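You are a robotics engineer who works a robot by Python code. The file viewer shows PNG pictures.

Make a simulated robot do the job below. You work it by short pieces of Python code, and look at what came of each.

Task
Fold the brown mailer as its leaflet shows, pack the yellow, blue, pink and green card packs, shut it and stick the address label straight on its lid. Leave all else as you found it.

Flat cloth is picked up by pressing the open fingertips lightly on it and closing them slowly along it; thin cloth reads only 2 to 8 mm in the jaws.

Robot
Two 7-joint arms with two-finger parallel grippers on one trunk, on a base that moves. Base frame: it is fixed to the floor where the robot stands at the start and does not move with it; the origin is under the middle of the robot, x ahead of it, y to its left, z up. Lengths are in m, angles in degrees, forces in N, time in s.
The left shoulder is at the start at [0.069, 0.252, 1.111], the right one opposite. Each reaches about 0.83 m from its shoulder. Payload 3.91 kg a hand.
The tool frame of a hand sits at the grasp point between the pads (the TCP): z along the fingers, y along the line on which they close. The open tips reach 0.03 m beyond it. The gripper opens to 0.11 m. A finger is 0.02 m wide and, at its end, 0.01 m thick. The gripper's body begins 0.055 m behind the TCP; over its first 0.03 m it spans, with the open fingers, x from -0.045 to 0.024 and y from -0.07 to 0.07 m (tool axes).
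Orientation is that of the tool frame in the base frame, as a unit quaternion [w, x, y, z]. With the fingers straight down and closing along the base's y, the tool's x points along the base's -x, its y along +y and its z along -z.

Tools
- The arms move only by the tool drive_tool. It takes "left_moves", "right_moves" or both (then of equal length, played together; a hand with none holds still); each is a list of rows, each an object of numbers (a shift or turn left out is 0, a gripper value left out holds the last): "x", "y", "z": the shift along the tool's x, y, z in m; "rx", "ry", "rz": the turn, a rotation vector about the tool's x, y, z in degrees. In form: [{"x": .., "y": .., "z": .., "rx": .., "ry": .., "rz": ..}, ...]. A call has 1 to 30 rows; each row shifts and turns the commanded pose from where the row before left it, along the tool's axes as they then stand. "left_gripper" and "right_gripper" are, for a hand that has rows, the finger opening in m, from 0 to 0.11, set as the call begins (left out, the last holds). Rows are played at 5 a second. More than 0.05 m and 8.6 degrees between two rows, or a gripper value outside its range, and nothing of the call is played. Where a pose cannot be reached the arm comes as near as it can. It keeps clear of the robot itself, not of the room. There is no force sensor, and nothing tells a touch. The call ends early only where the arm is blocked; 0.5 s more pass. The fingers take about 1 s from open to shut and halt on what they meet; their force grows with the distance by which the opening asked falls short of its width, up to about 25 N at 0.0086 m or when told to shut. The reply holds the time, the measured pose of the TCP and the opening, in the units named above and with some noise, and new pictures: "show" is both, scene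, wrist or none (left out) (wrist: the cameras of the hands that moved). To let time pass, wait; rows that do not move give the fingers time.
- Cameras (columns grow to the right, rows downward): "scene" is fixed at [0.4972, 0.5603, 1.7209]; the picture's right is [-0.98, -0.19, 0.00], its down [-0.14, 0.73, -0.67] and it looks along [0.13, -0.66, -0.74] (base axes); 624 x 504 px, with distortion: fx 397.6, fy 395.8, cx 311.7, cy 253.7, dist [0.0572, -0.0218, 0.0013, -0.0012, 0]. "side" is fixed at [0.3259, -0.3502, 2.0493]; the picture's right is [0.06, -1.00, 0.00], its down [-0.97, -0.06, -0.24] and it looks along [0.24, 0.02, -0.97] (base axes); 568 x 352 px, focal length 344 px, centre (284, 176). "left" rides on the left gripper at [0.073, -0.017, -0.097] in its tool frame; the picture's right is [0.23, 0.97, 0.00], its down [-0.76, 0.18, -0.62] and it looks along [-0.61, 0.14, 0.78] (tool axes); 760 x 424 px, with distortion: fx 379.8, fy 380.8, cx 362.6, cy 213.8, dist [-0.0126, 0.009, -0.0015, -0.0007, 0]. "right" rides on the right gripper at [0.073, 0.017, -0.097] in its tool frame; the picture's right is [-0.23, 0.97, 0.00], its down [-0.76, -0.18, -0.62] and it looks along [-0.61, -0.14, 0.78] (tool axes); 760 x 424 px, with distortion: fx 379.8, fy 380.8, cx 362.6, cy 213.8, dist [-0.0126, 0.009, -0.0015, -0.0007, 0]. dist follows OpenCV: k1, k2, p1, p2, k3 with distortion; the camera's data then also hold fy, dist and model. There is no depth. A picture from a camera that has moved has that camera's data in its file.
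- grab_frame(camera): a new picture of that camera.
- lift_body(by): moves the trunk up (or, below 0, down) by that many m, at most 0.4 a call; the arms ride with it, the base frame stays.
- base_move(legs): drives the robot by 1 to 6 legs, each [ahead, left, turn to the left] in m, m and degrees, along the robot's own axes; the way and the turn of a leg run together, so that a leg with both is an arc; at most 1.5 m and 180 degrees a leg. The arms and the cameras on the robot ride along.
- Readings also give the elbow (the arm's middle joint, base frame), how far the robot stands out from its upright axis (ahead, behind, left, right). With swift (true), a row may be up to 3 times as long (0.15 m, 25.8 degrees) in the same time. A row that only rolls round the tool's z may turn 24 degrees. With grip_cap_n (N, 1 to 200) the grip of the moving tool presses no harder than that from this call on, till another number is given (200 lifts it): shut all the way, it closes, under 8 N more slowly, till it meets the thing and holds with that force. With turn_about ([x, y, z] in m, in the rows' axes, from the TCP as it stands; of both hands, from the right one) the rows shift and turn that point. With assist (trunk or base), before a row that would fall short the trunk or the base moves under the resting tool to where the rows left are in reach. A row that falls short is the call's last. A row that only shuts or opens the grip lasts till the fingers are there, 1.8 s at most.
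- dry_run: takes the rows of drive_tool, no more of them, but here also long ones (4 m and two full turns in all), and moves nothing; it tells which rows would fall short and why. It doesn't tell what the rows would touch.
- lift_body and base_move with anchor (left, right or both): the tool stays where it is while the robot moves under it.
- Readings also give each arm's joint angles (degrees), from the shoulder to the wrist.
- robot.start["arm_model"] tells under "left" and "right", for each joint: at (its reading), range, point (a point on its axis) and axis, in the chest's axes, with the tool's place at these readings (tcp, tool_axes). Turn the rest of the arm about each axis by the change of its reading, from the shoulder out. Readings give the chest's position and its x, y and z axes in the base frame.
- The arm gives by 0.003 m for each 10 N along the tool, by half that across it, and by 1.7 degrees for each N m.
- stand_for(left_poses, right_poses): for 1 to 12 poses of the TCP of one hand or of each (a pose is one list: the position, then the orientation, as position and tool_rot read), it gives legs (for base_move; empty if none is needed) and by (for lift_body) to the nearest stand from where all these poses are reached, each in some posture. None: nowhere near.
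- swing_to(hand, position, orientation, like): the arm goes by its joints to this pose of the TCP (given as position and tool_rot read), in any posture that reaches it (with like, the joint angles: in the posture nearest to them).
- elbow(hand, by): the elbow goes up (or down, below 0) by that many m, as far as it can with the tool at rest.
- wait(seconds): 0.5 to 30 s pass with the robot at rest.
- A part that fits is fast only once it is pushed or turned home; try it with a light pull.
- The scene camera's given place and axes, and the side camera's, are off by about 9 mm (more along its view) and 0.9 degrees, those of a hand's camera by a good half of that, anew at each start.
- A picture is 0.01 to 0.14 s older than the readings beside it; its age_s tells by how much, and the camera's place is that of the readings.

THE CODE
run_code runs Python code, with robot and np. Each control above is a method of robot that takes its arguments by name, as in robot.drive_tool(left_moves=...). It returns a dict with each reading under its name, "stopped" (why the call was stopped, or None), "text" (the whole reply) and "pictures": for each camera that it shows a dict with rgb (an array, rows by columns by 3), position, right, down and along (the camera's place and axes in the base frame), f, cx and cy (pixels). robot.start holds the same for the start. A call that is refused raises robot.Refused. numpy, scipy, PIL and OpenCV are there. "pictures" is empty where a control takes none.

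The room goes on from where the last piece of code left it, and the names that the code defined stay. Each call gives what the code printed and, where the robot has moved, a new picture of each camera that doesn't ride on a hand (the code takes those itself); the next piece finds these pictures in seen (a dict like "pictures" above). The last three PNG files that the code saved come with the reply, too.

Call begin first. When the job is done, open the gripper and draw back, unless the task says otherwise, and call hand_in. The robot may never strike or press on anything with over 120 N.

Request:
begin()

```text
The code runs in /workdir/runs/start0.
time: 0.0
left_position: [0.4556, 0.0943, 1.1663]
left_tool_rot: [0.0, 0.0, 1.0, 0.001]
left_width: 0.1098
left_joint angles: [142.3, 24.4, -77.8, 93.0, -66.3, 109.5, -104.8]
left_elbow: [0.3524, 0.3606, 1.2397]
right_position: [0.4157, -0.276, 1.0735]
right_tool_rot: [0.0, 0.0, 1.0, 0.0]
right_width: 0.1097
right_joint angles: [5.1, 133.9, 36.0, 118.6, 127.2, -75.4, 46.6]
right_elbow: [0.1891, -0.4784, 1.3223]
trunk travel left (down, up): [-0.375, 0.139]
robot x, y, heading: [0.0015, -0.0001, 0.2]
stands out: [0.501, 0.3, 0.433, 0.559]
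chest position: [0.0518, 0.0006, 1.1199]
chest axes: [[0.8749, 0.0, -0.4843], [0.0, 1.0, 0.0], [0.4843, 0.0, 0.8749]]
at 0 s; pictures: scene, side
```

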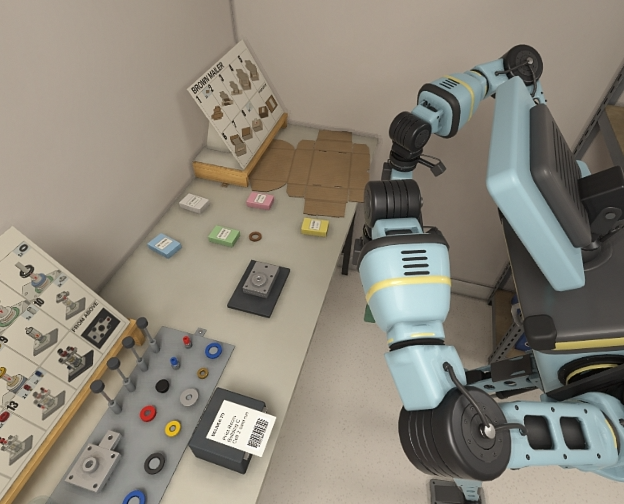

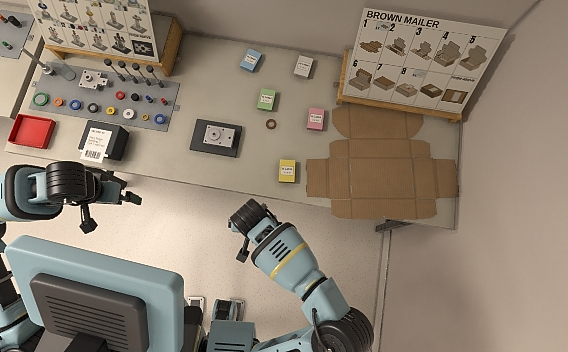

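```python
import json, os
from PIL import Image
import cv2
print(os.getcwd())
for k,v in robot.start.items():
    if k!='pictures': print(k, v)
for k,p in robot.start['pictures'].items():
    print(k, {a:(b if a!='rgb' else b.shape) for a,b in p.items()})
def save(p,name,scale=2,crop=None):
    im=p['rgb'] if isinstance(p,dict) else p
    if crop: im=im[crop[1]:crop[3],crop[0]:crop[2]]
    im=cv2.resize(im,None,fx=scale,fy=scale,interpolation=cv2.INTER_CUBIC)
    Image.fromarray(im).save(name)
save(robot.start['pictures']['side'],'a.png',5,(300,0,530,230))
r=robot.grab_frame(camera='right'); print(r.keys()); save(r['pictures']['right'],'b.png',1.5)
r=robot.grab_frame(camera='left'); save(r['pictures']['left'],'c.png',1.5)
```

```text
/workdir/runs/start0
stopped None
text time: 0.0
left_position: [0.4556, 0.0943, 1.1663]
left_tool_rot: [0.0, 0.0, 1.0, 0.001]
left_width: 0.1098
left_joint angles: [142.3, 24.4, -77.8, 93.0, -66.3, 109.5, -104.8]
left_elbow: [0.3524, 0.3606, 1.2397]
right_position: [0.4157, -0.276, 1.0735]
right_tool_rot: [0.0, 0.0, 1.0, 0.0]
right_width: 0.1097
right_joint angles: [5.1, 133.9, 36.0, 118.6, 127.2, -75.4, 46.6]
right_elbow: [0.1891, -0.4784, 1.3223]
trunk travel left (down, up): [-0.375, 0.139]
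robot x, y, heading: [0.0015, -0.0001, 0.2]
stands out: [0.501, 0.3, 0.433, 0.559]
chest position: [0.0518, 0.0006, 1.1199]
chest axes: [[0.8749, 0.0, -0.4843], [0.0, 1.0, 0.0], [0.4843, 0.0, 0.8749]]
time 0.0
left_position [0.4556, 0.0943, 1.1663]
left_tool_rot [0.0, 0.0, 1.0, 0.001]
left_width 0.1098
left_joint angles [142.3, 24.4, -77.8, 93.0, -66.3, 109.5, -104.8]
left_elbow [0.3524, 0.3606, 1.2397]
right_position [0.4157, -0.276, 1.0735]
right_tool_rot [0.0, 0.0, 1.0, 0.0]
right_width 0.1097
right_joint angles [5.1, 133.9, 36.0, 118.6, 127.2, -75.4, 46.6]
right_elbow [0.1891, -0.4784, 1.3223]
trunk travel left (down, up) [-0.375, 0.139]
robot x, y, heading [0.0015, -0.0001, 0.2]
stands out [0.501, 0.3, 0.433, 0.559]
chest position [0.0518, 0.0006, 1.1199]
chest axes [[0.8749, 0.0, -0.4843], [0.0, 1.0, 0.0], [0.4843, 0.0, 0.8749]]
arm_model {'left': {'at': [142.31, 24.39, -77.77, 93.02, -66.3, 109.53, -104.81], 'range': [[-66.0, 170.0], [-23.0, 147.0], [-147.0, 147.0], [2.0, 144.0], [-164.0, 164.0], [-115.0, 115.0], [-172.0, 172.0]], 'point': [[0.02, 0.182, 0.0], [0.02, 0.252, 0.0], [0.0756, 0.2932, 0.072], [0.2077, 0.3627, 0.2533], [0.2294, 0.2842, 0.3159], [0.2398, 0.094, 0.4017], [0.2664, 0.0939, 0.3536]], 'axis': [[0.0, -1.0, 0.0], [-0.7913, 0.0, 0.6114], [-0.5568, -0.413, -0.7207], [0.8269, -0.1929, -0.5283], [-0.0497, 0.9106, -0.4103], [0.8453, 0.2571, 0.4683], [-0.4847, 0.0006, 0.8747]], 'slides': [False, False, False, False, False, False, False], 'tcp': [0.3319, 0.0939, 0.2355], 'tool_axes': [[-0.8747, -0.0016, -0.4847], [-0.0011, 1.0, -0.0013], [0.4847, -0.0006, -0.8747]]}, 'right': {'at': [5.1, 133.94, 36.02, 118.61, 127.22, -75.42, 46.59], 'range': [[-66.0, 170.0], [-23.0, 147.0], [-147.0, 147.0], [2.0, 144.0], [-164.0, 164.0], [-115.0, 115.0], [-172.0, 172.0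]], 'point': [[0.02, -0.182, 0.0], [0.02, -0.252, 0.0], [0.0138, -0.3239, 0.069], [0.0225, -0.4794, 0.2448], [0.1011, -0.4234, 0.2802], [0.2481, -0.2765, 0.3016], [0.2748, -0.2765, 0.2535]], 'axis': [[0.0, -1.0, 0.0], [-0.996, 0.0, -0.0888], [-0.0616, -0.72, 0.6912], [-0.6375, 0.5612, 0.5278], [0.7037, 0.703, 0.1024], [0.6353, -0.6872, 0.3522], [0.485, 0.0001, -0.8745]], 'slides': [False, False, False, False, False, False, False], 'tcp': [0.3403, -0.2765, 0.1354], 'tool_axes': [[-0.8745, 0.0001, -0.485], [0.0, 1.0, 0.0002], [0.485, 0.0001, -0.8745]]}}
scene {'position': array([0.4972, 0.5603, 1.7209]), 'right': array([-0.9822, -0.1876,  0.    ]), 'down': array([-0.1386,  0.7257, -0.6739]), 'along': array([ 0.1264, -0.662 , -0.7388]), 'f': 397.6, 'cx': 311.7, 'cy': 253.7, 'fy': 395.8, 'dist': array([ 0.0572, -0.0218,  0.0013, -0.0012,  0.    ]), 'model': 'radial', 'age_s': 0.028, 'rgb': (504, 624, 3)}
right {'position': array([ 0.3405, -0.2599,  1.1704]), 'right': array([2.277e-01, 9.737e-01, 2.000e-04]), 'down': array([ 0.7609, -0.1781,  0.624 ]), 'along': array([ 0.6076, -0.1419, -0.7815]), 'f': 379.8, 'cx': 362.6, 'cy': 213.8, 'fy': 380.8, 'dist': array([-0.0126,  0.009 , -0.0015, -0.0007,  0.    ]), 'model': 'radial', 'age_s': 0.026, 'rgb': (424, 760, 3)}
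left {'position': array([0.3824, 0.0763, 1.2619]), 'right': array([-2.309e-01,  9.730e-01, -5.000e-04]), 'down': array([0.7607, 0.1809, 0.6234]), 'along': array([ 0.6067,  0.1436, -0.7819]), 'f': 379.8, 'cx': 362.6, 'cy': 213.8, 'fy': 380.8, 'dist': array([-0.0126,  0.009 , -0.0015, -0.0007,  0.    ]), 'model': 'radial', 'age_s': 0.025, 'rgb': (424, 760, 3)}
side {'position': array([ 0.3259, -0.3502,  2.0493]), 'right': array([ 0.0625, -0.998 ,  0.    ]), 'down': array([-0.968 , -0.0607, -0.2435]), 'along': array([ 0.243 ,  0.0152, -0.9699]), 'f': 343.7, 'cx': 284.0, 'cy': 176.0, 'age_s': 0.028, 'rgb': (352, 568, 3)}
dict_keys(['stopped', 'text', 'taken', 'pictures'])
at 0 s; pictures: a.png, b.png, c.png
```

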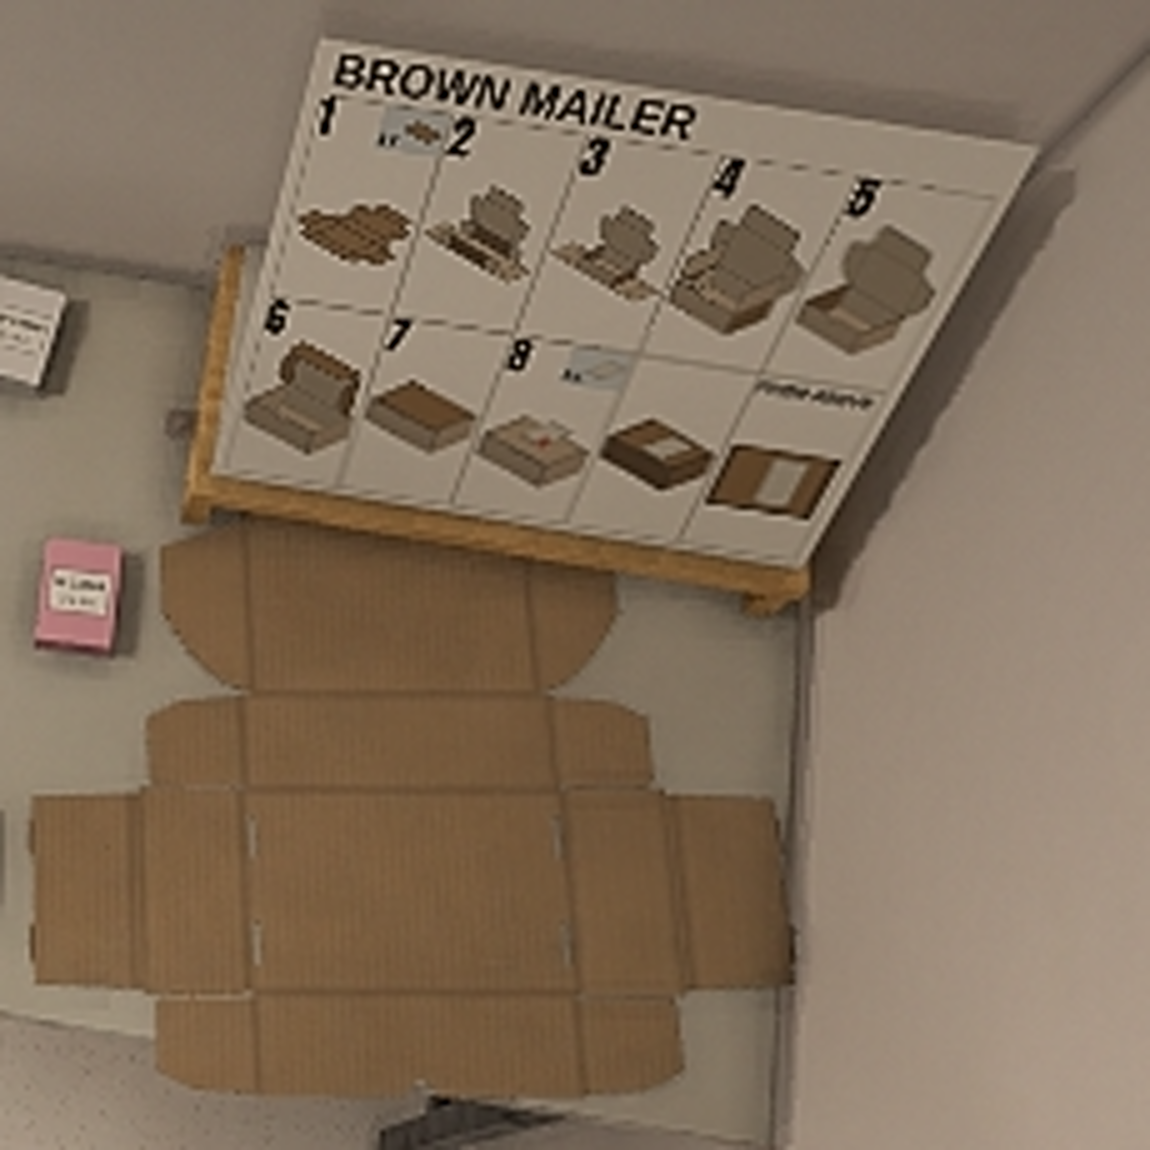

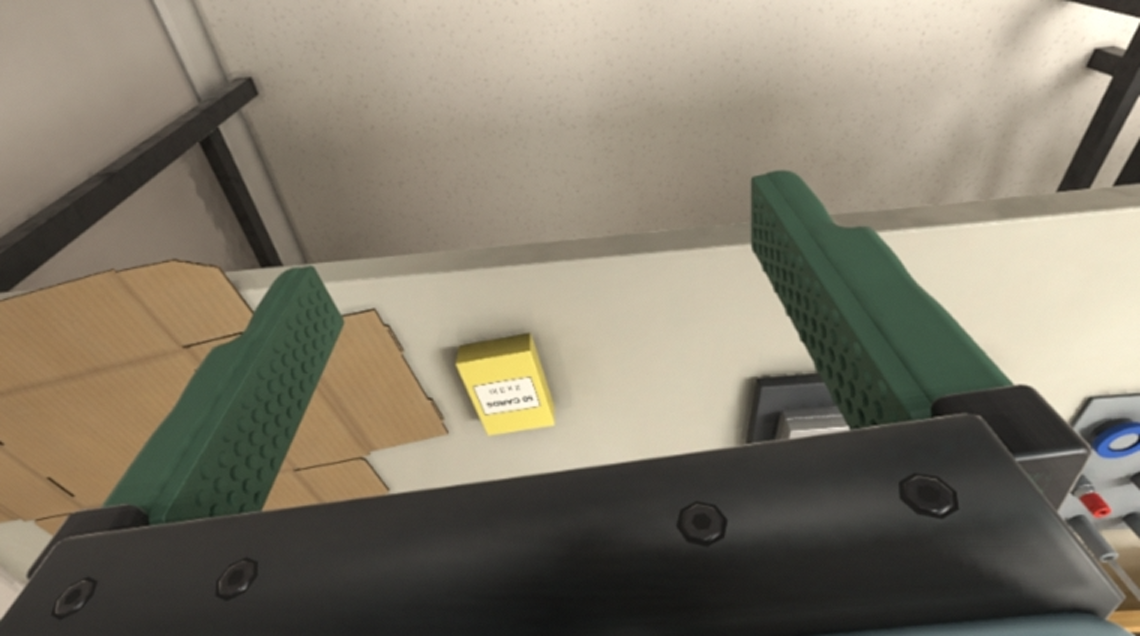

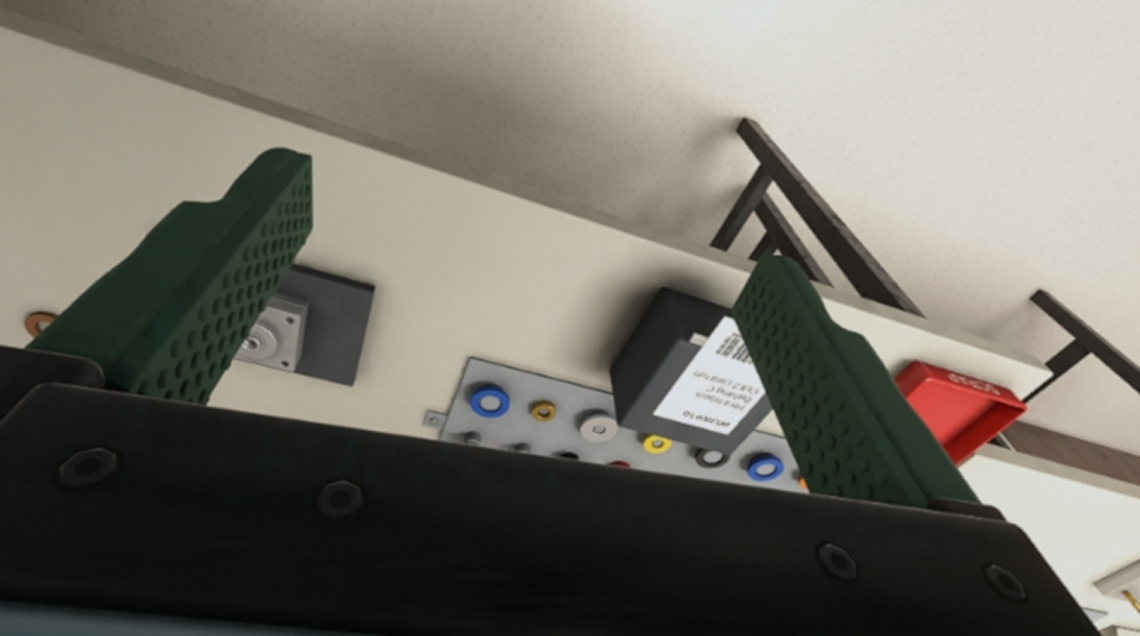

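```python
import time
from scipy.spatial.transform import Rotation as Rot
np.set_printoptions(precision=4,suppress=True,linewidth=150)
def K(p): return np.array([[p['f'],0,p['cx']],[0,p.get('fy',p['f']),p['cy']],[0,0,1.]])
def D(p): return np.array(p.get('dist',np.zeros(5)),float)
def Rc(p):
    M=np.array([p['right'],p['down'],p['along']],float).T
    u,s,vt=np.linalg.svd(M); return u@vt
def ray(p,uv):
    n=cv2.undistortPoints(np.array(uv,float).reshape(-1,1,2),K(p),D(p)).reshape(-1,2)
    d=np.c_[n,np.ones(len(n))]@Rc(p).T
    d/=np.linalg.norm(d,axis=1)[:,None]
    return d if np.ndim(uv)>1 else d[0]
def onz(p,uv,z):
    d=ray(p,uv); o=np.array(p['position'])
    if d.ndim==1: return o+d*(z-o[2])/d[2]
    return o+d*((z-o[2])/d[:,2])[:,None]
def proj(p,X):
    X=np.array(X,float); Y=(X.reshape(-1,3)-p['position'])@Rc(p)
    uv,_=cv2.projectPoints(Y,np.zeros(3),np.zeros(3),K(p),D(p))
    uv=uv.reshape(-1,2); return uv if X.ndim>1 else uv[0]
def tri(obs):
    A=np.zeros((3,3));b=np.zeros(3)
    for p,uv in obs:
        d=ray(p,uv);M=np.eye(3)-np.outer(d,d);A+=M;b+=M@np.array(p['position'])
    X=np.linalg.solve(A,b)
    return X,[float(np.round(np.linalg.norm(proj(p,X)-uv),1)) for p,uv in obs]
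P0=robot.start['pictures']
sc,sd,rc,lc=P0['scene'],P0['side'],P0['right'],P0['left']
print('yellow',tri([(sc,(315,226)),(sd,(287,170)),(rc,(506/1.5,396/1.5))]))
print('washer',tri([(sc,(255,237)),(sd,(271,124)),(lc,(42/1.5,325/1.5))]))
print('pink',tri([(sc,(260,199)),(sd,(316,118))]))
print('label',tri([(sc,(240,428)),(sd,(96,143))]))
save(sc,'a.png',2)
save(sd,'b.png',2.5)
```

```text
yellow (array([ 0.6552, -0.3504,  0.8473]), [2.3, 3.0, 12.6])
washer (array([ 0.8237, -0.2783,  0.8472]), [5.9, 2.2, 22.6])
pink (array([ 0.8635, -0.4378,  0.8458]), [1.0, 0.9])
label (array([0.6822, 0.32  , 0.9303]), [0.2, 0.1])
at 0 s; pictures: a.png, b.png
```

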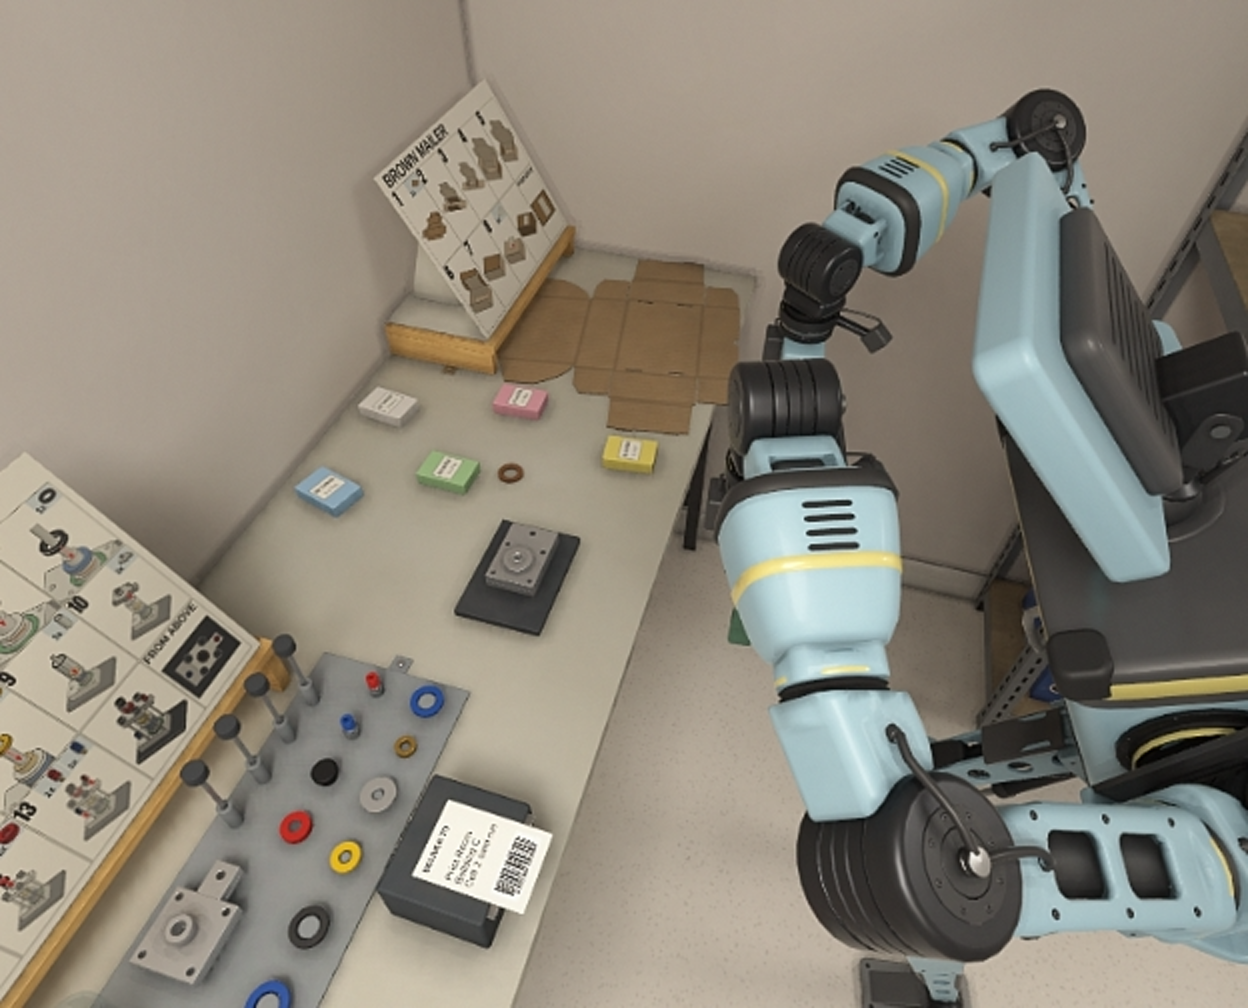

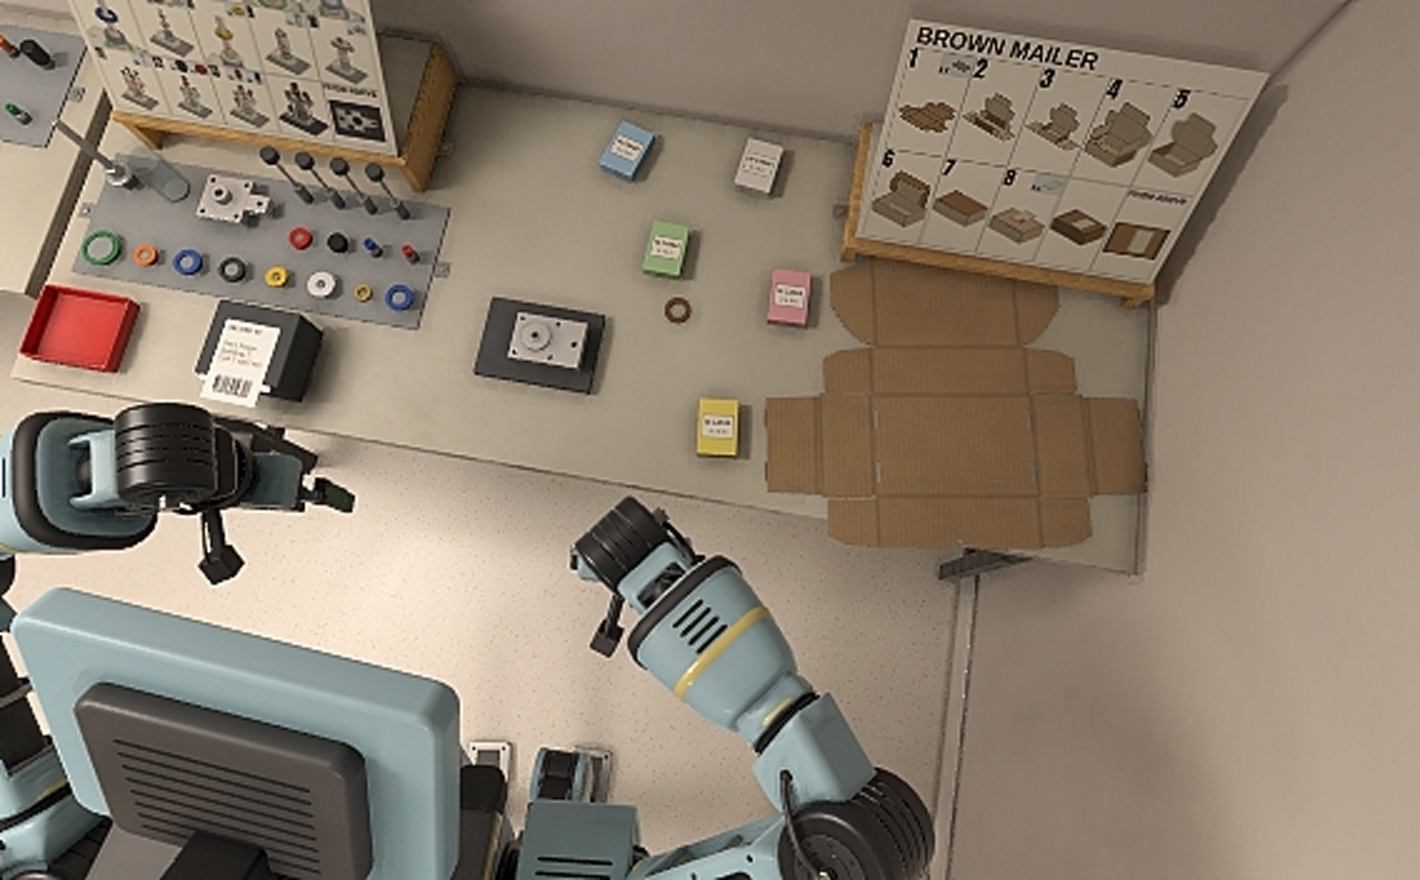

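```python
def ortho(p,z,xr,yr,res=0.002,grid=0.1,name=None,O=None,ang=0):
    # picture: up=+x, left=+y
    xs=np.arange(xr[1],xr[0],-res); ys=np.arange(yr[1],yr[0],-res)
    X,Y=np.meshgrid(xs,ys,indexing='ij')
    c,s=np.cos(np.radians(ang)),np.sin(np.radians(ang))
    O_=np.zeros(2) if O is None else np.array(O[:2])
    W=np.c_[O_[0]+c*X.ravel()-s*Y.ravel(),O_[1]+s*X.ravel()+c*Y.ravel(),np.full(X.size,z)]
    Yc=(W-p['position'])@Rc(p)
    xn=Yc[:,0]/Yc[:,2]; yn=Yc[:,1]/Yc[:,2]; r2=xn*xn+yn*yn; d=D(p)
    k=1+d[0]*r2+d[1]*r2*r2
    u=p['f']*(xn*k+2*d[2]*xn*yn+d[3]*(r2+2*xn*xn))+p['cx']; v=p.get('fy',p['f'])*(yn*k+d[2]*(r2+2*yn*yn)+2*d[3]*xn*yn)+p['cy']
    bad=(Yc[:,2]<0.01)|(r2>2.5); u[bad]=-10
    im=cv2.remap(p['rgb'],u.reshape(X.shape).astype(np.float32),v.reshape(X.shape).astype(np.float32),cv2.INTER_CUBIC)
    if grid:
        ov=im.copy()
        for gx in np.arange(np.ceil(xr[0]/grid)*grid,xr[1],grid):
            r=int(round((xr[1]-gx)/res)); cv2.line(ov,(0,r),(im.shape[1],r),(0,255,255),1); cv2.putText(im,'%.2f'%gx,(2,r-2),0,0.4,(255,0,0),1);cv2.putText(ov,'%.2f'%gx,(2,r-2),0,0.4,(255,0,0),1)
        for gy in np.arange(np.ceil(yr[0]/grid)*grid,yr[1],grid):
            c_=int(round((yr[1]-gy)/res)); cv2.line(ov,(c_,0),(c_,im.shape[0]),(0,255,255),1); cv2.putText(im,'%.2f'%gy,(c_+2,12),0,0.4,(255,0,0),1);cv2.putText(ov,'%.2f'%gy,(c_+2,12),0,0.4,(255,0,0),1)
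        im=cv2.addWeighted(im,0.7,ov,0.3,0)
    if name: Image.fromarray(im).save(name)
    return im
ortho(sd,0.825,(0.3,1.3),(-1.1,0.7),0.0014,name='a.png');
ortho(sc,0.825,(0.3,1.3),(-1.1,0.7),0.0014,name='b.png');
```

```text
at 0 s; pictures: a.png, b.png
```

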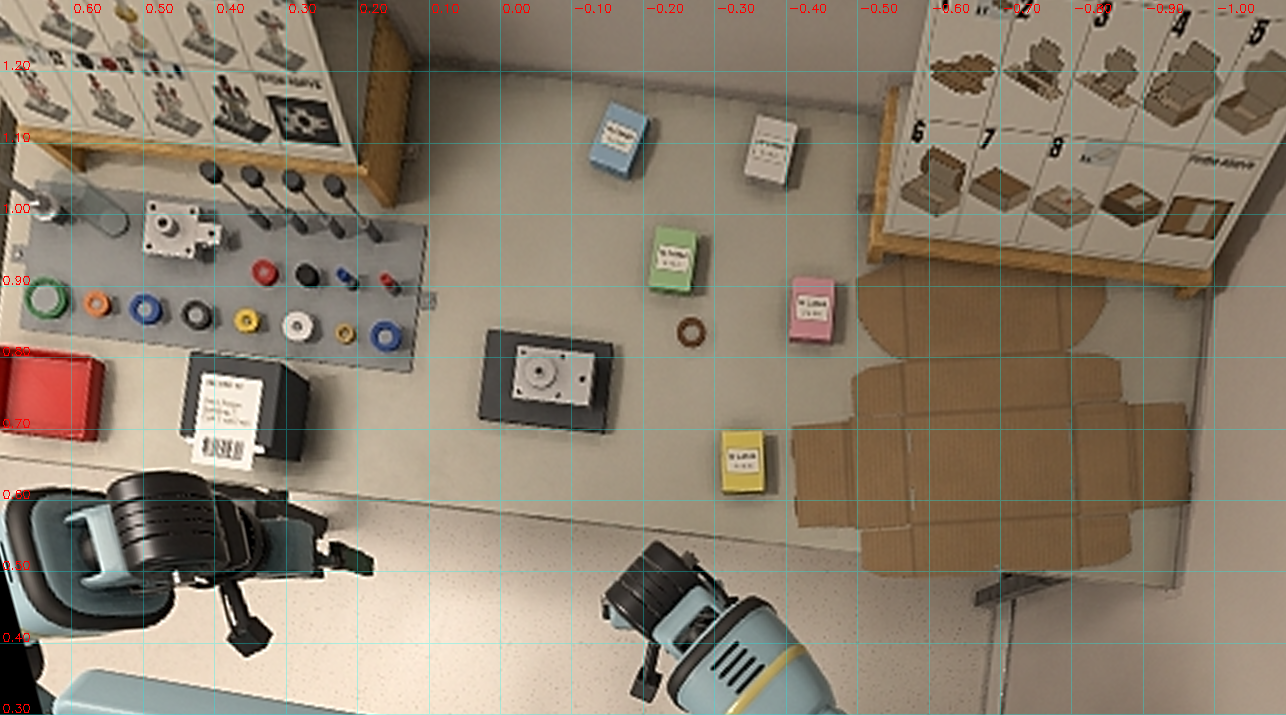

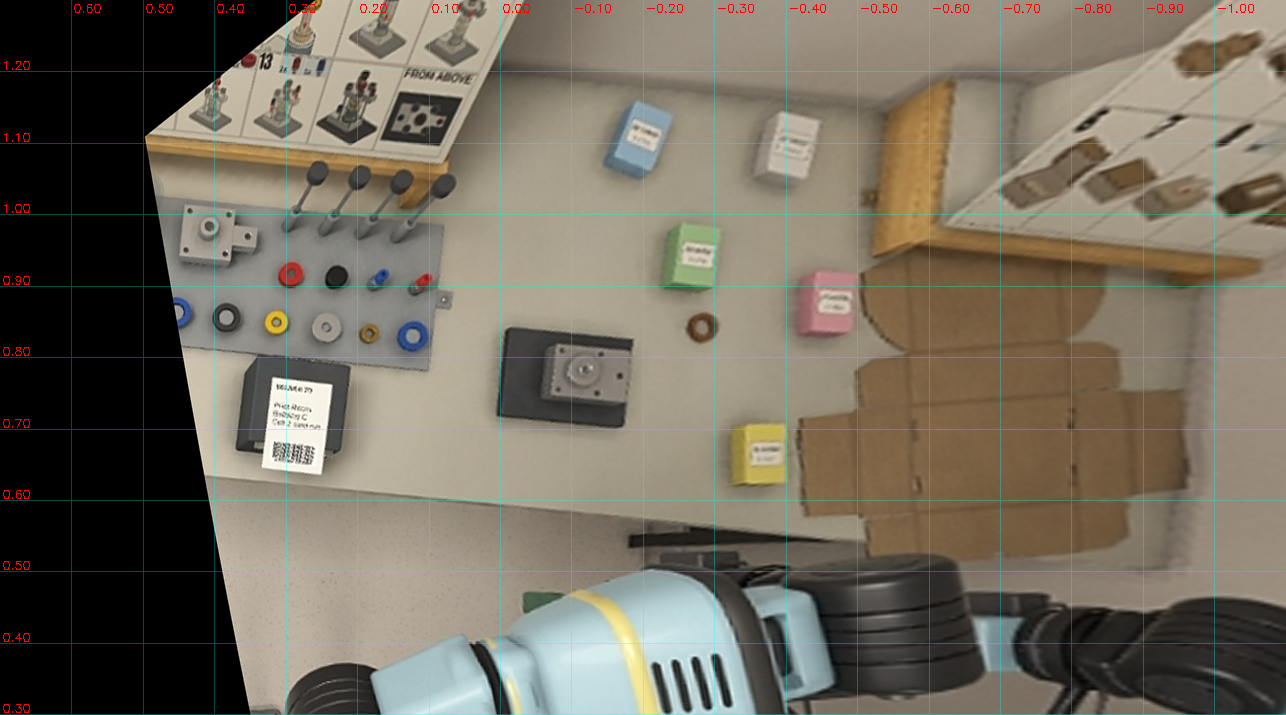

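```python
for n,a,b in [('TL',(364,8),(187,89)),('TR',(507,29),(243,40)),('BL',(343,95),(242,168)),('BR',(461,113),(284,113)),('tableFR',(455.5,229.5),(378,137)),('standFL',(337,103),(247,174))]:
    print(n,tri([(sd,a),(sc,b)]))
S={'last':robot.start}
def q2R(q): return Rot.from_quat([q[1],q[2],q[3],q[0]]).as_matrix()
def R2q(R):
    q=Rot.from_matrix(R).as_quat(); return [float(q[3]),float(q[0]),float(q[1]),float(q[2])]
def meas(h,r=None):
    r=r or S['last']; return np.array(r[h+'_position'],float),q2R(r[h+'_tool_rot'])
CMD={h:meas(h) for h in('left','right')}
def sync(hs=('left','right')):
    for h in hs: CMD[h]=meas(h)
def unit(v): v=np.array(v,float); return v/np.linalg.norm(v)
def Rzy(z,y):
    z=unit(z); y=np.array(y,float); y=unit(y-z*(y@z)); return np.c_[np.cross(y,z),y,z]
def Rzx(z,x):
    z=unit(z); x=np.array(x,float); x=unit(x-z*(x@z)); return np.c_[x,np.cross(z,x),z]
def rot(ax,deg): return Rot.from_rotvec(unit(ax)*np.radians(deg)).as_matrix()
def interp(a,b,t):
    rv=Rot.from_matrix(a[1].T@b[1]).as_rotvec()
    return a[0]+(b[0]-a[0])*t, a[1]@Rot.from_rotvec(rv*t).as_matrix()
def nsteps(a,b,dp,da):
    return max(1,int(np.ceil(max(np.linalg.norm(b[0]-a[0])/dp,np.degrees(Rot.from_matrix(a[1].T@b[1]).magnitude())/da)-1e-6)))
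def row(a,b):
    d=a[1].T@(b[0]-a[0]); rv=np.degrees(Rot.from_matrix(a[1].T@b[1]).as_rotvec())
    return dict(x=float(d[0]),y=float(d[1]),z=float(d[2]),rx=float(rv[0]),ry=float(rv[1]),rz=float(rv[2]))
def plan(L=None,R=None,dp=0.03,da=7):
    W={h:w for h,w in(('left',L),('right',R)) if w is not None}
    W={h:([w] if isinstance(w,tuple) else list(w)) for h,w in W.items()}
    n=max(len(w) for w in W.values())
    for w in W.values():
        while len(w)<n: w.append(w[-1])
    cur={h:CMD[h] for h in W}; seq={h:[cur[h]] for h in W}
    for i in range(n):
        tg={h:(np.array(W[h][i][0],float),np.array(W[h][i][1] if W[h][i][1] is not None else cur[h][1])) for h in W}
        k=max(nsteps(cur[h],tg[h],dp,da) for h in W)
        for h in W:
            seq[h]+=[interp(cur[h],tg[h],(j+1)/k) for j in range(k)]; cur[h]=tg[h]
    return seq
def dry(L=None,R=None,dp=0.08,da=20):
    seq=plan(L,R,dp,da)
    kw={h+'_moves':[row(s[i],s[i+1]) for i in range(len(s)-1)] for h,s in seq.items()}
    r=robot.dry_run(**kw); print(r['text']); return r
def state(hs=('left','right')):
    r=S['last']
    for h in hs:
        p,R_=meas(h); e=p-CMD[h][0]; ea=np.degrees(Rot.from_matrix(R_@CMD[h][1].T).as_rotvec())
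        print(h,'p',p,'err mm',np.round(e*1000,1),'deg',np.round(ea,1),'w',r[h+'_width'],'q',r[h+'_joint angles'],'elb',r[h+'_elbow'])
def go(L=None,R=None,gl=None,gr=None,dp=0.03,da=7,quiet=False,**kw):
    seq=plan(L,R,dp,da); n=len(next(iter(seq.values())))-1
    for i0 in range(0,n,30):
        i1=min(n,i0+30); a=dict(kw)
        for h,s in seq.items(): a[h+'_moves']=[row(s[i],s[i+1]) for i in range(i0,i1)]
        if gl is not None and 'left' in seq: a['left_gripper']=gl
        if gr is not None and 'right' in seq: a['right_gripper']=gr
        r=robot.drive_tool(**a); S['last']=r
        for h,s in seq.items(): CMD[h]=s[i1]
        if r['stopped']:
            print('STOPPED',r['stopped']); state(tuple(seq)); sync(tuple(seq)); return False
    if not quiet: state(tuple(seq))
    return True
def cam(c):
    return robot.grab_frame(camera=c)['pictures'][c]
r=robot.stand_for(right_poses=[[0.75,-0.7,1.1]+R2q(Rzy([0.3,0,-1],[0,1,0]))]); print(r)
```

```text
TL (array([ 1.0952, -0.5475,  1.1538]), [0.1, 0.1])
TR (array([ 1.0553, -0.9845,  1.1436]), [0.1, 0.1])
BL (array([ 0.945 , -0.5302,  0.8938]), [2.2, 2.3])
BR (array([ 0.9055, -0.9712,  0.8726]), [1.0, 0.9])
tableFR (array([ 0.4909, -0.9568,  0.8121]), [3.7, 3.2])
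standFL (array([ 0.9191, -0.5102,  0.8849]), [3.0, 3.2])
{'stopped': None, 'text': 'legs: [[0.225, -0.225, 0.0]]\nby: 0.0', 'legs': [[0.225, -0.225, 0.0]], 'by': 0.0, 'pictures': {}}
at 0 s; pictures: scene, side
```

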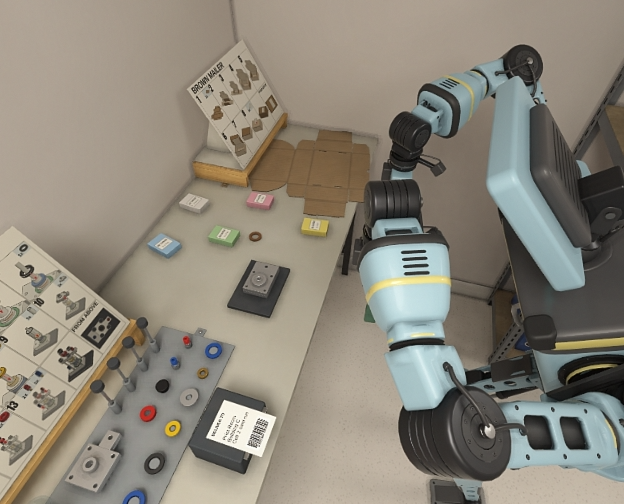

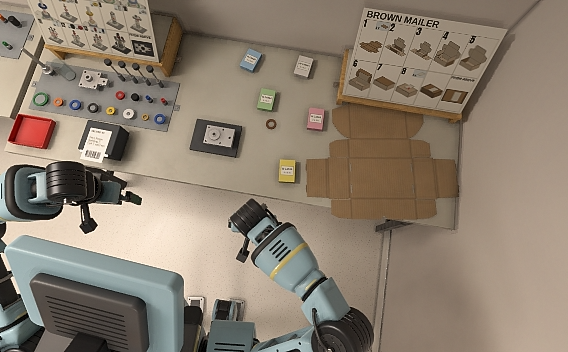

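```python
def base(legs,**kw):
    r=robot.base_move(legs=legs,**kw); S['last']=r; sync(); print(r['text']); return r
r=base([[0.17,-0.22,0],[0,0,-12]])
```

```text
time: 3.6
left_position: [0.6361, -0.2207, 1.1667]
left_tool_rot: [0.0, 0.106, 0.994, -0.001]
left_width: 0.1098
left_joint angles: [142.3, 24.4, -77.8, 93.0, -66.3, 109.5, -104.8]
left_elbow: [0.5942, 0.0615, 1.2415]
right_position: [0.5174, -0.575, 1.0738]
right_tool_rot: [-0.001, 0.107, 0.994, 0.0]
right_width: 0.1097
right_joint angles: [5.1, 133.9, 36.0, 118.6, 127.2, -75.4, 46.6]
right_elbow: [0.2539, -0.7226, 1.3232]
trunk travel left (down, up): [-0.375, 0.139]
robot x, y, heading: [0.1707, -0.2152, -12.0]
stands out: [0.501, 0.3, 0.432, 0.56]
chest position: [0.221, -0.2271, 1.1205]
chest axes: [[0.8549, -0.186, -0.4842], [0.2127, 0.9771, 0.0003], [0.4731, -0.1032, 0.8749]]
at 4 s; pictures: scene, side
```

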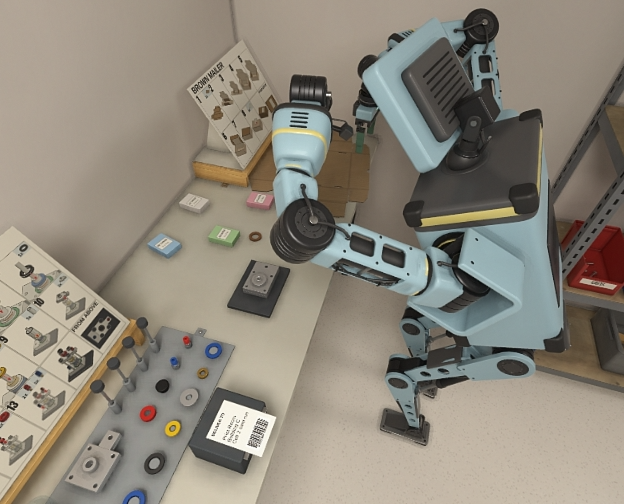

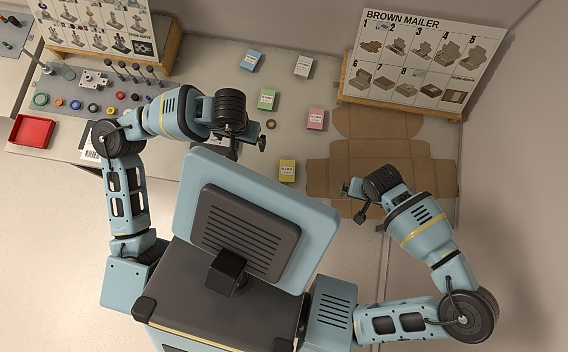

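```python
T=(np.array([0.80,-0.66,1.11]),Rzy([0.52,-0.08,-0.85],[0.15,1,0]))
r=dry(R=T)
if 'short' not in r['text'] or True:
    print({k:v for k,v in r.items() if k not in('text','pictures')})
```

```text
every row is in reach
{'stopped': None, 'every row is in reach': ''}
at 4 s; pictures: scene, side
```

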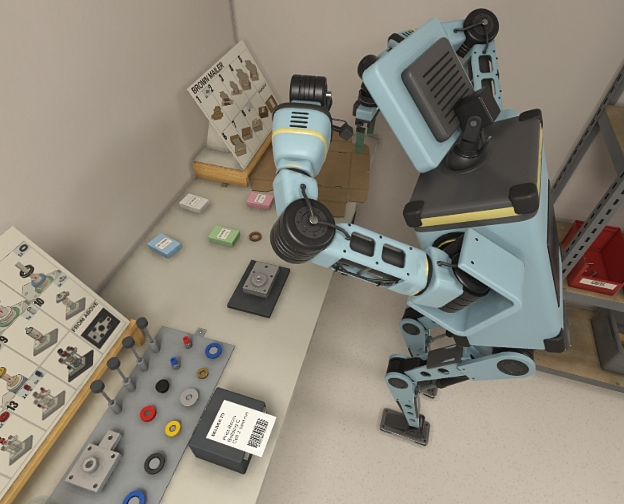

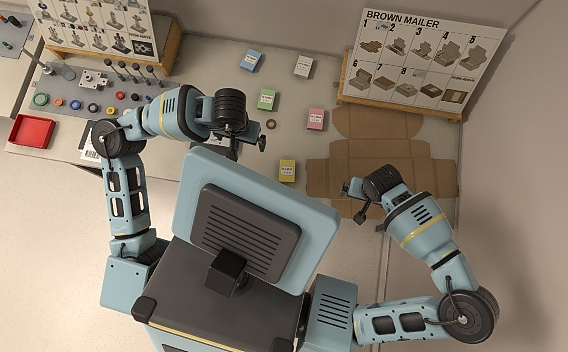

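```python
go(R=T)
p=cam('right'); VIEWS=[p]
save(p['rgb'][::-1,::-1].copy(),'a.png',2)
```

```text
right p [ 0.7996 -0.659   1.1131] err mm [-0.4  1.   3.1] deg [-0.1 -0.  -0. ] w 0.1097 q [-27.8, 146.2, 58.9, 66.9, 105.8, -61.9, 25.4] elb [0.3982, -0.6913, 1.2525]
at 6 s; pictures: scene, side, a.png
```

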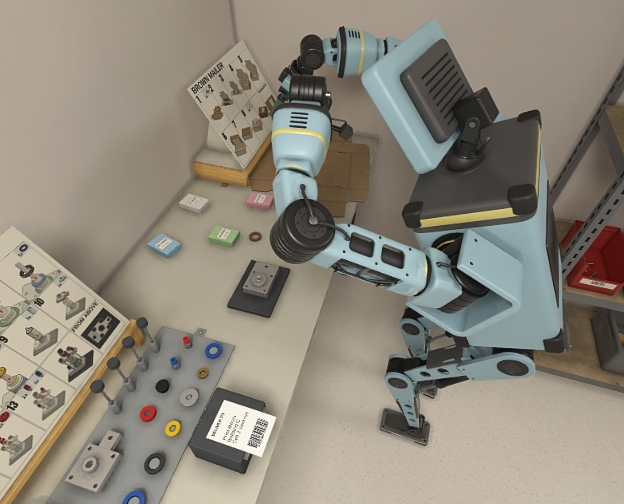

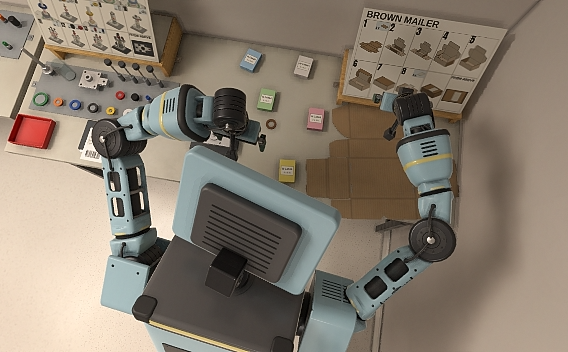

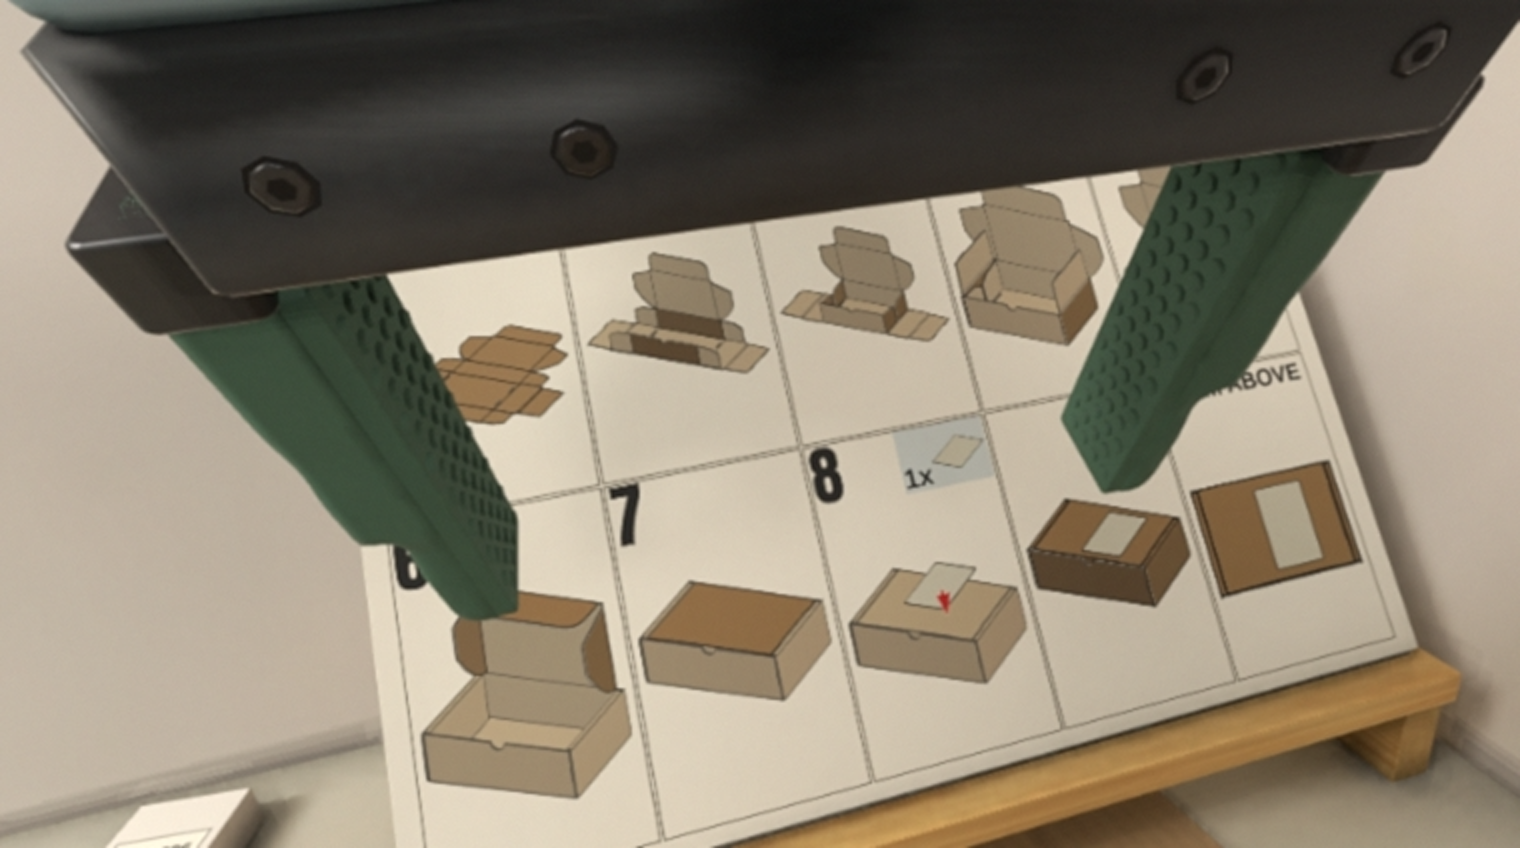

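```python
def rect_leaflet(p,name,u=(0,1),v=(0,1),W=1400):
    TL=np.array([1.0952,-0.5475,1.150]);TR=np.array([1.048,-0.9845,1.150]);BL=np.array([0.945,-0.5302,0.885])
    H=int(W*(v[1]-v[0])*0.305/((u[1]-u[0])*0.44))
    U,V=np.meshgrid(np.linspace(*u,W),np.linspace(*v,H))
    X=TL+U.reshape(-1,1)*(TR-TL)+V.reshape(-1,1)*(BL-TL)
    uv=proj(p,X).astype(np.float32)
    Image.fromarray(cv2.remap(p['rgb'],uv[:,0].reshape(H,W),uv[:,1].reshape(H,W),cv2.INTER_CUBIC)).save(name)
rect_leaflet(p,'a.png',(0.5,1.05),(0.5,1.05),1000)
T=(np.array([0.86,-0.70,1.12]),Rzy([0.68,-0.15,-0.72],[0.2,1,0]))
r=dry(R=T)
if 'every row' in r['text']:
    go(R=T); p=cam('right'); VIEWS.append(p); rect_leaflet(p,'b.png',(0.1,1.05),(0.0,1.0),1500)
```

```text
right hand would fall short: row 1 (row 1: joint 2 at its end (1 is at the shoulder); short by 0.005 m and 1.0 degrees; another posture of the arm reaches the last pose; with assist the robot looks for a place from which the rows are in reach)
at 6 s; pictures: scene, side, a.png
```

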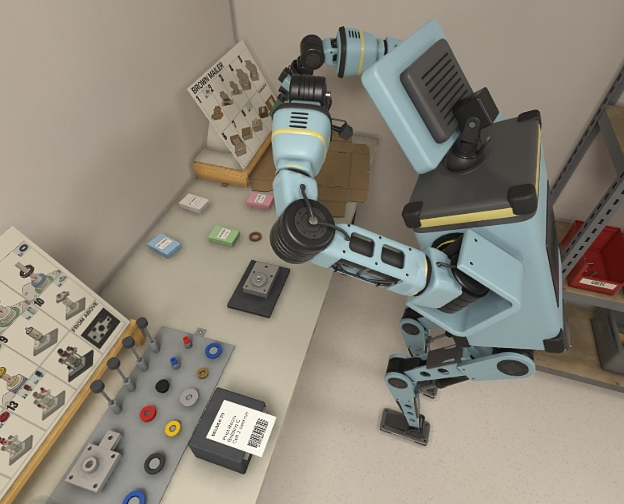

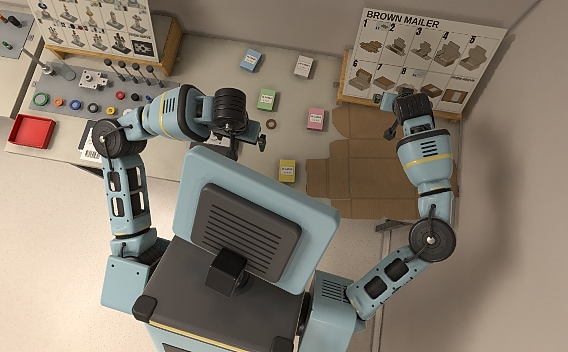

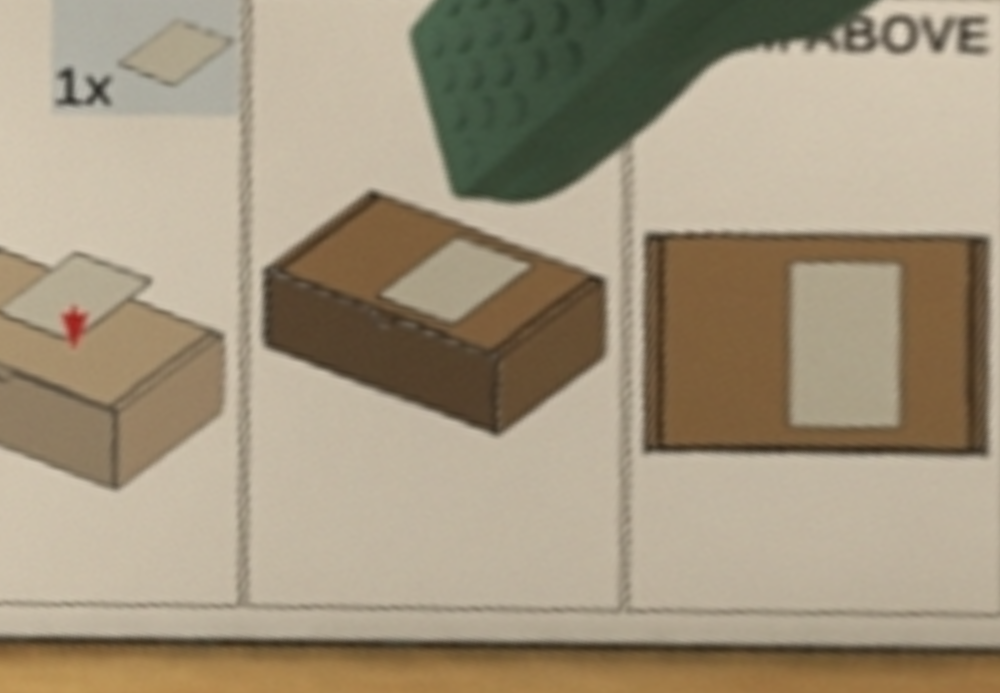

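```python
from scipy.optimize import least_squares
AM=robot.start['arm_model']
def chest(r=None):
    r=r or S['last']; A=np.array(r['chest axes'],float)
    return np.array(r['chest position'],float),A
def axr(a,t):
    c,s=np.cos(t),np.sin(t);x,y,z=a
    Kx=np.array([[0,-z,y],[z,0,-x],[-y,x,0]]); return np.eye(3)+s*Kx+(1-c)*Kx@Kx
AX={h:np.array([unit(a) for a in AM[h]['axis']]) for h in AM}; PT={h:np.array(AM[h]['point']) for h in AM}
AT={h:np.array(AM[h]['at']) for h in AM}; RNG={h:np.array(AM[h]['range']) for h in AM}
def fk_chest(h,q):
    R=np.eye(3);t=np.zeros(3);pts=[];axs=[]
    for i in range(7):
        pts.append(R@PT[h][i]+t); axs.append(R@AX[h][i])
        Ri=axr(AX[h][i],np.radians(q[i]-AT[h][i])); t=t+R@(PT[h][i]-Ri@PT[h][i]); R=R@Ri
    return R@np.array(AM[h]['tcp'])+t, R@TA[h], np.array(pts), np.array(axs)
for tr in (0,1):
  for tc in (0,1):
    TA={h:(np.array(AM[h]['tool_axes']).T if tr else np.array(AM[h]['tool_axes'])) for h in AM}
    cp,A=chest(); A=A.T if tc else A
    p_,R_,pts,_=fk_chest('right',S['last']['right_joint angles'])
    print(tr,tc,cp+A@p_-meas('right')[0],np.abs(A@R_-meas('right')[1]).max(),cp+A@pts[3])
print(S['last']['text'])
```

```text
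0 0 [-0.1842  0.2622  0.5847] 0.3927830029731557 [ 0.3214 -0.5971  1.4588]
0 1 [ 0.0003 -0.0007 -0.0023] 0.9691670370808052 [ 0.3965 -0.6907  1.2523]
1 0 [-0.1842  0.2622  0.5847] 0.8636229624498681 [ 0.3214 -0.5971  1.4588]
1 1 [ 0.0003 -0.0007 -0.0023] 0.0008282075316357607 [ 0.3965 -0.6907  1.2523]
time: 6.1
left_position: [0.6364, -0.2208, 1.167]
left_tool_rot: [0.001, 0.106, 0.994, -0.001]
left_width: 0.1098
left_joint angles: [142.8, 24.3, -77.6, 92.7, -66.1, 109.8, -104.8]
left_elbow: [0.5958, 0.0653, 1.2384]
right_position: [0.7996, -0.659, 1.1131]
right_tool_rot: [0.273, 0.072, 0.959, -0.022]
right_width: 0.1097
right_joint angles: [-27.8, 146.2, 58.9, 66.9, 105.8, -61.9, 25.4]
right_elbow: [0.3982, -0.6913, 1.2525]
right joints allow a turn about the tool's z of: [140.0, -200.0]
trunk travel left (down, up): [-0.375, 0.139]
robot x, y, heading: [0.1707, -0.2152, -12.0]
stands out: [0.737, 0.3, 0.432, 0.494]
chest position: [0.2215, -0.227, 1.1166]
chest axes: [[0.8531, -0.1859, -0.4875], [0.213, 0.977, 0.0002], [0.4763, -0.104, 0.8731]]
at 6 s; pictures: none, as the robot has not moved
```

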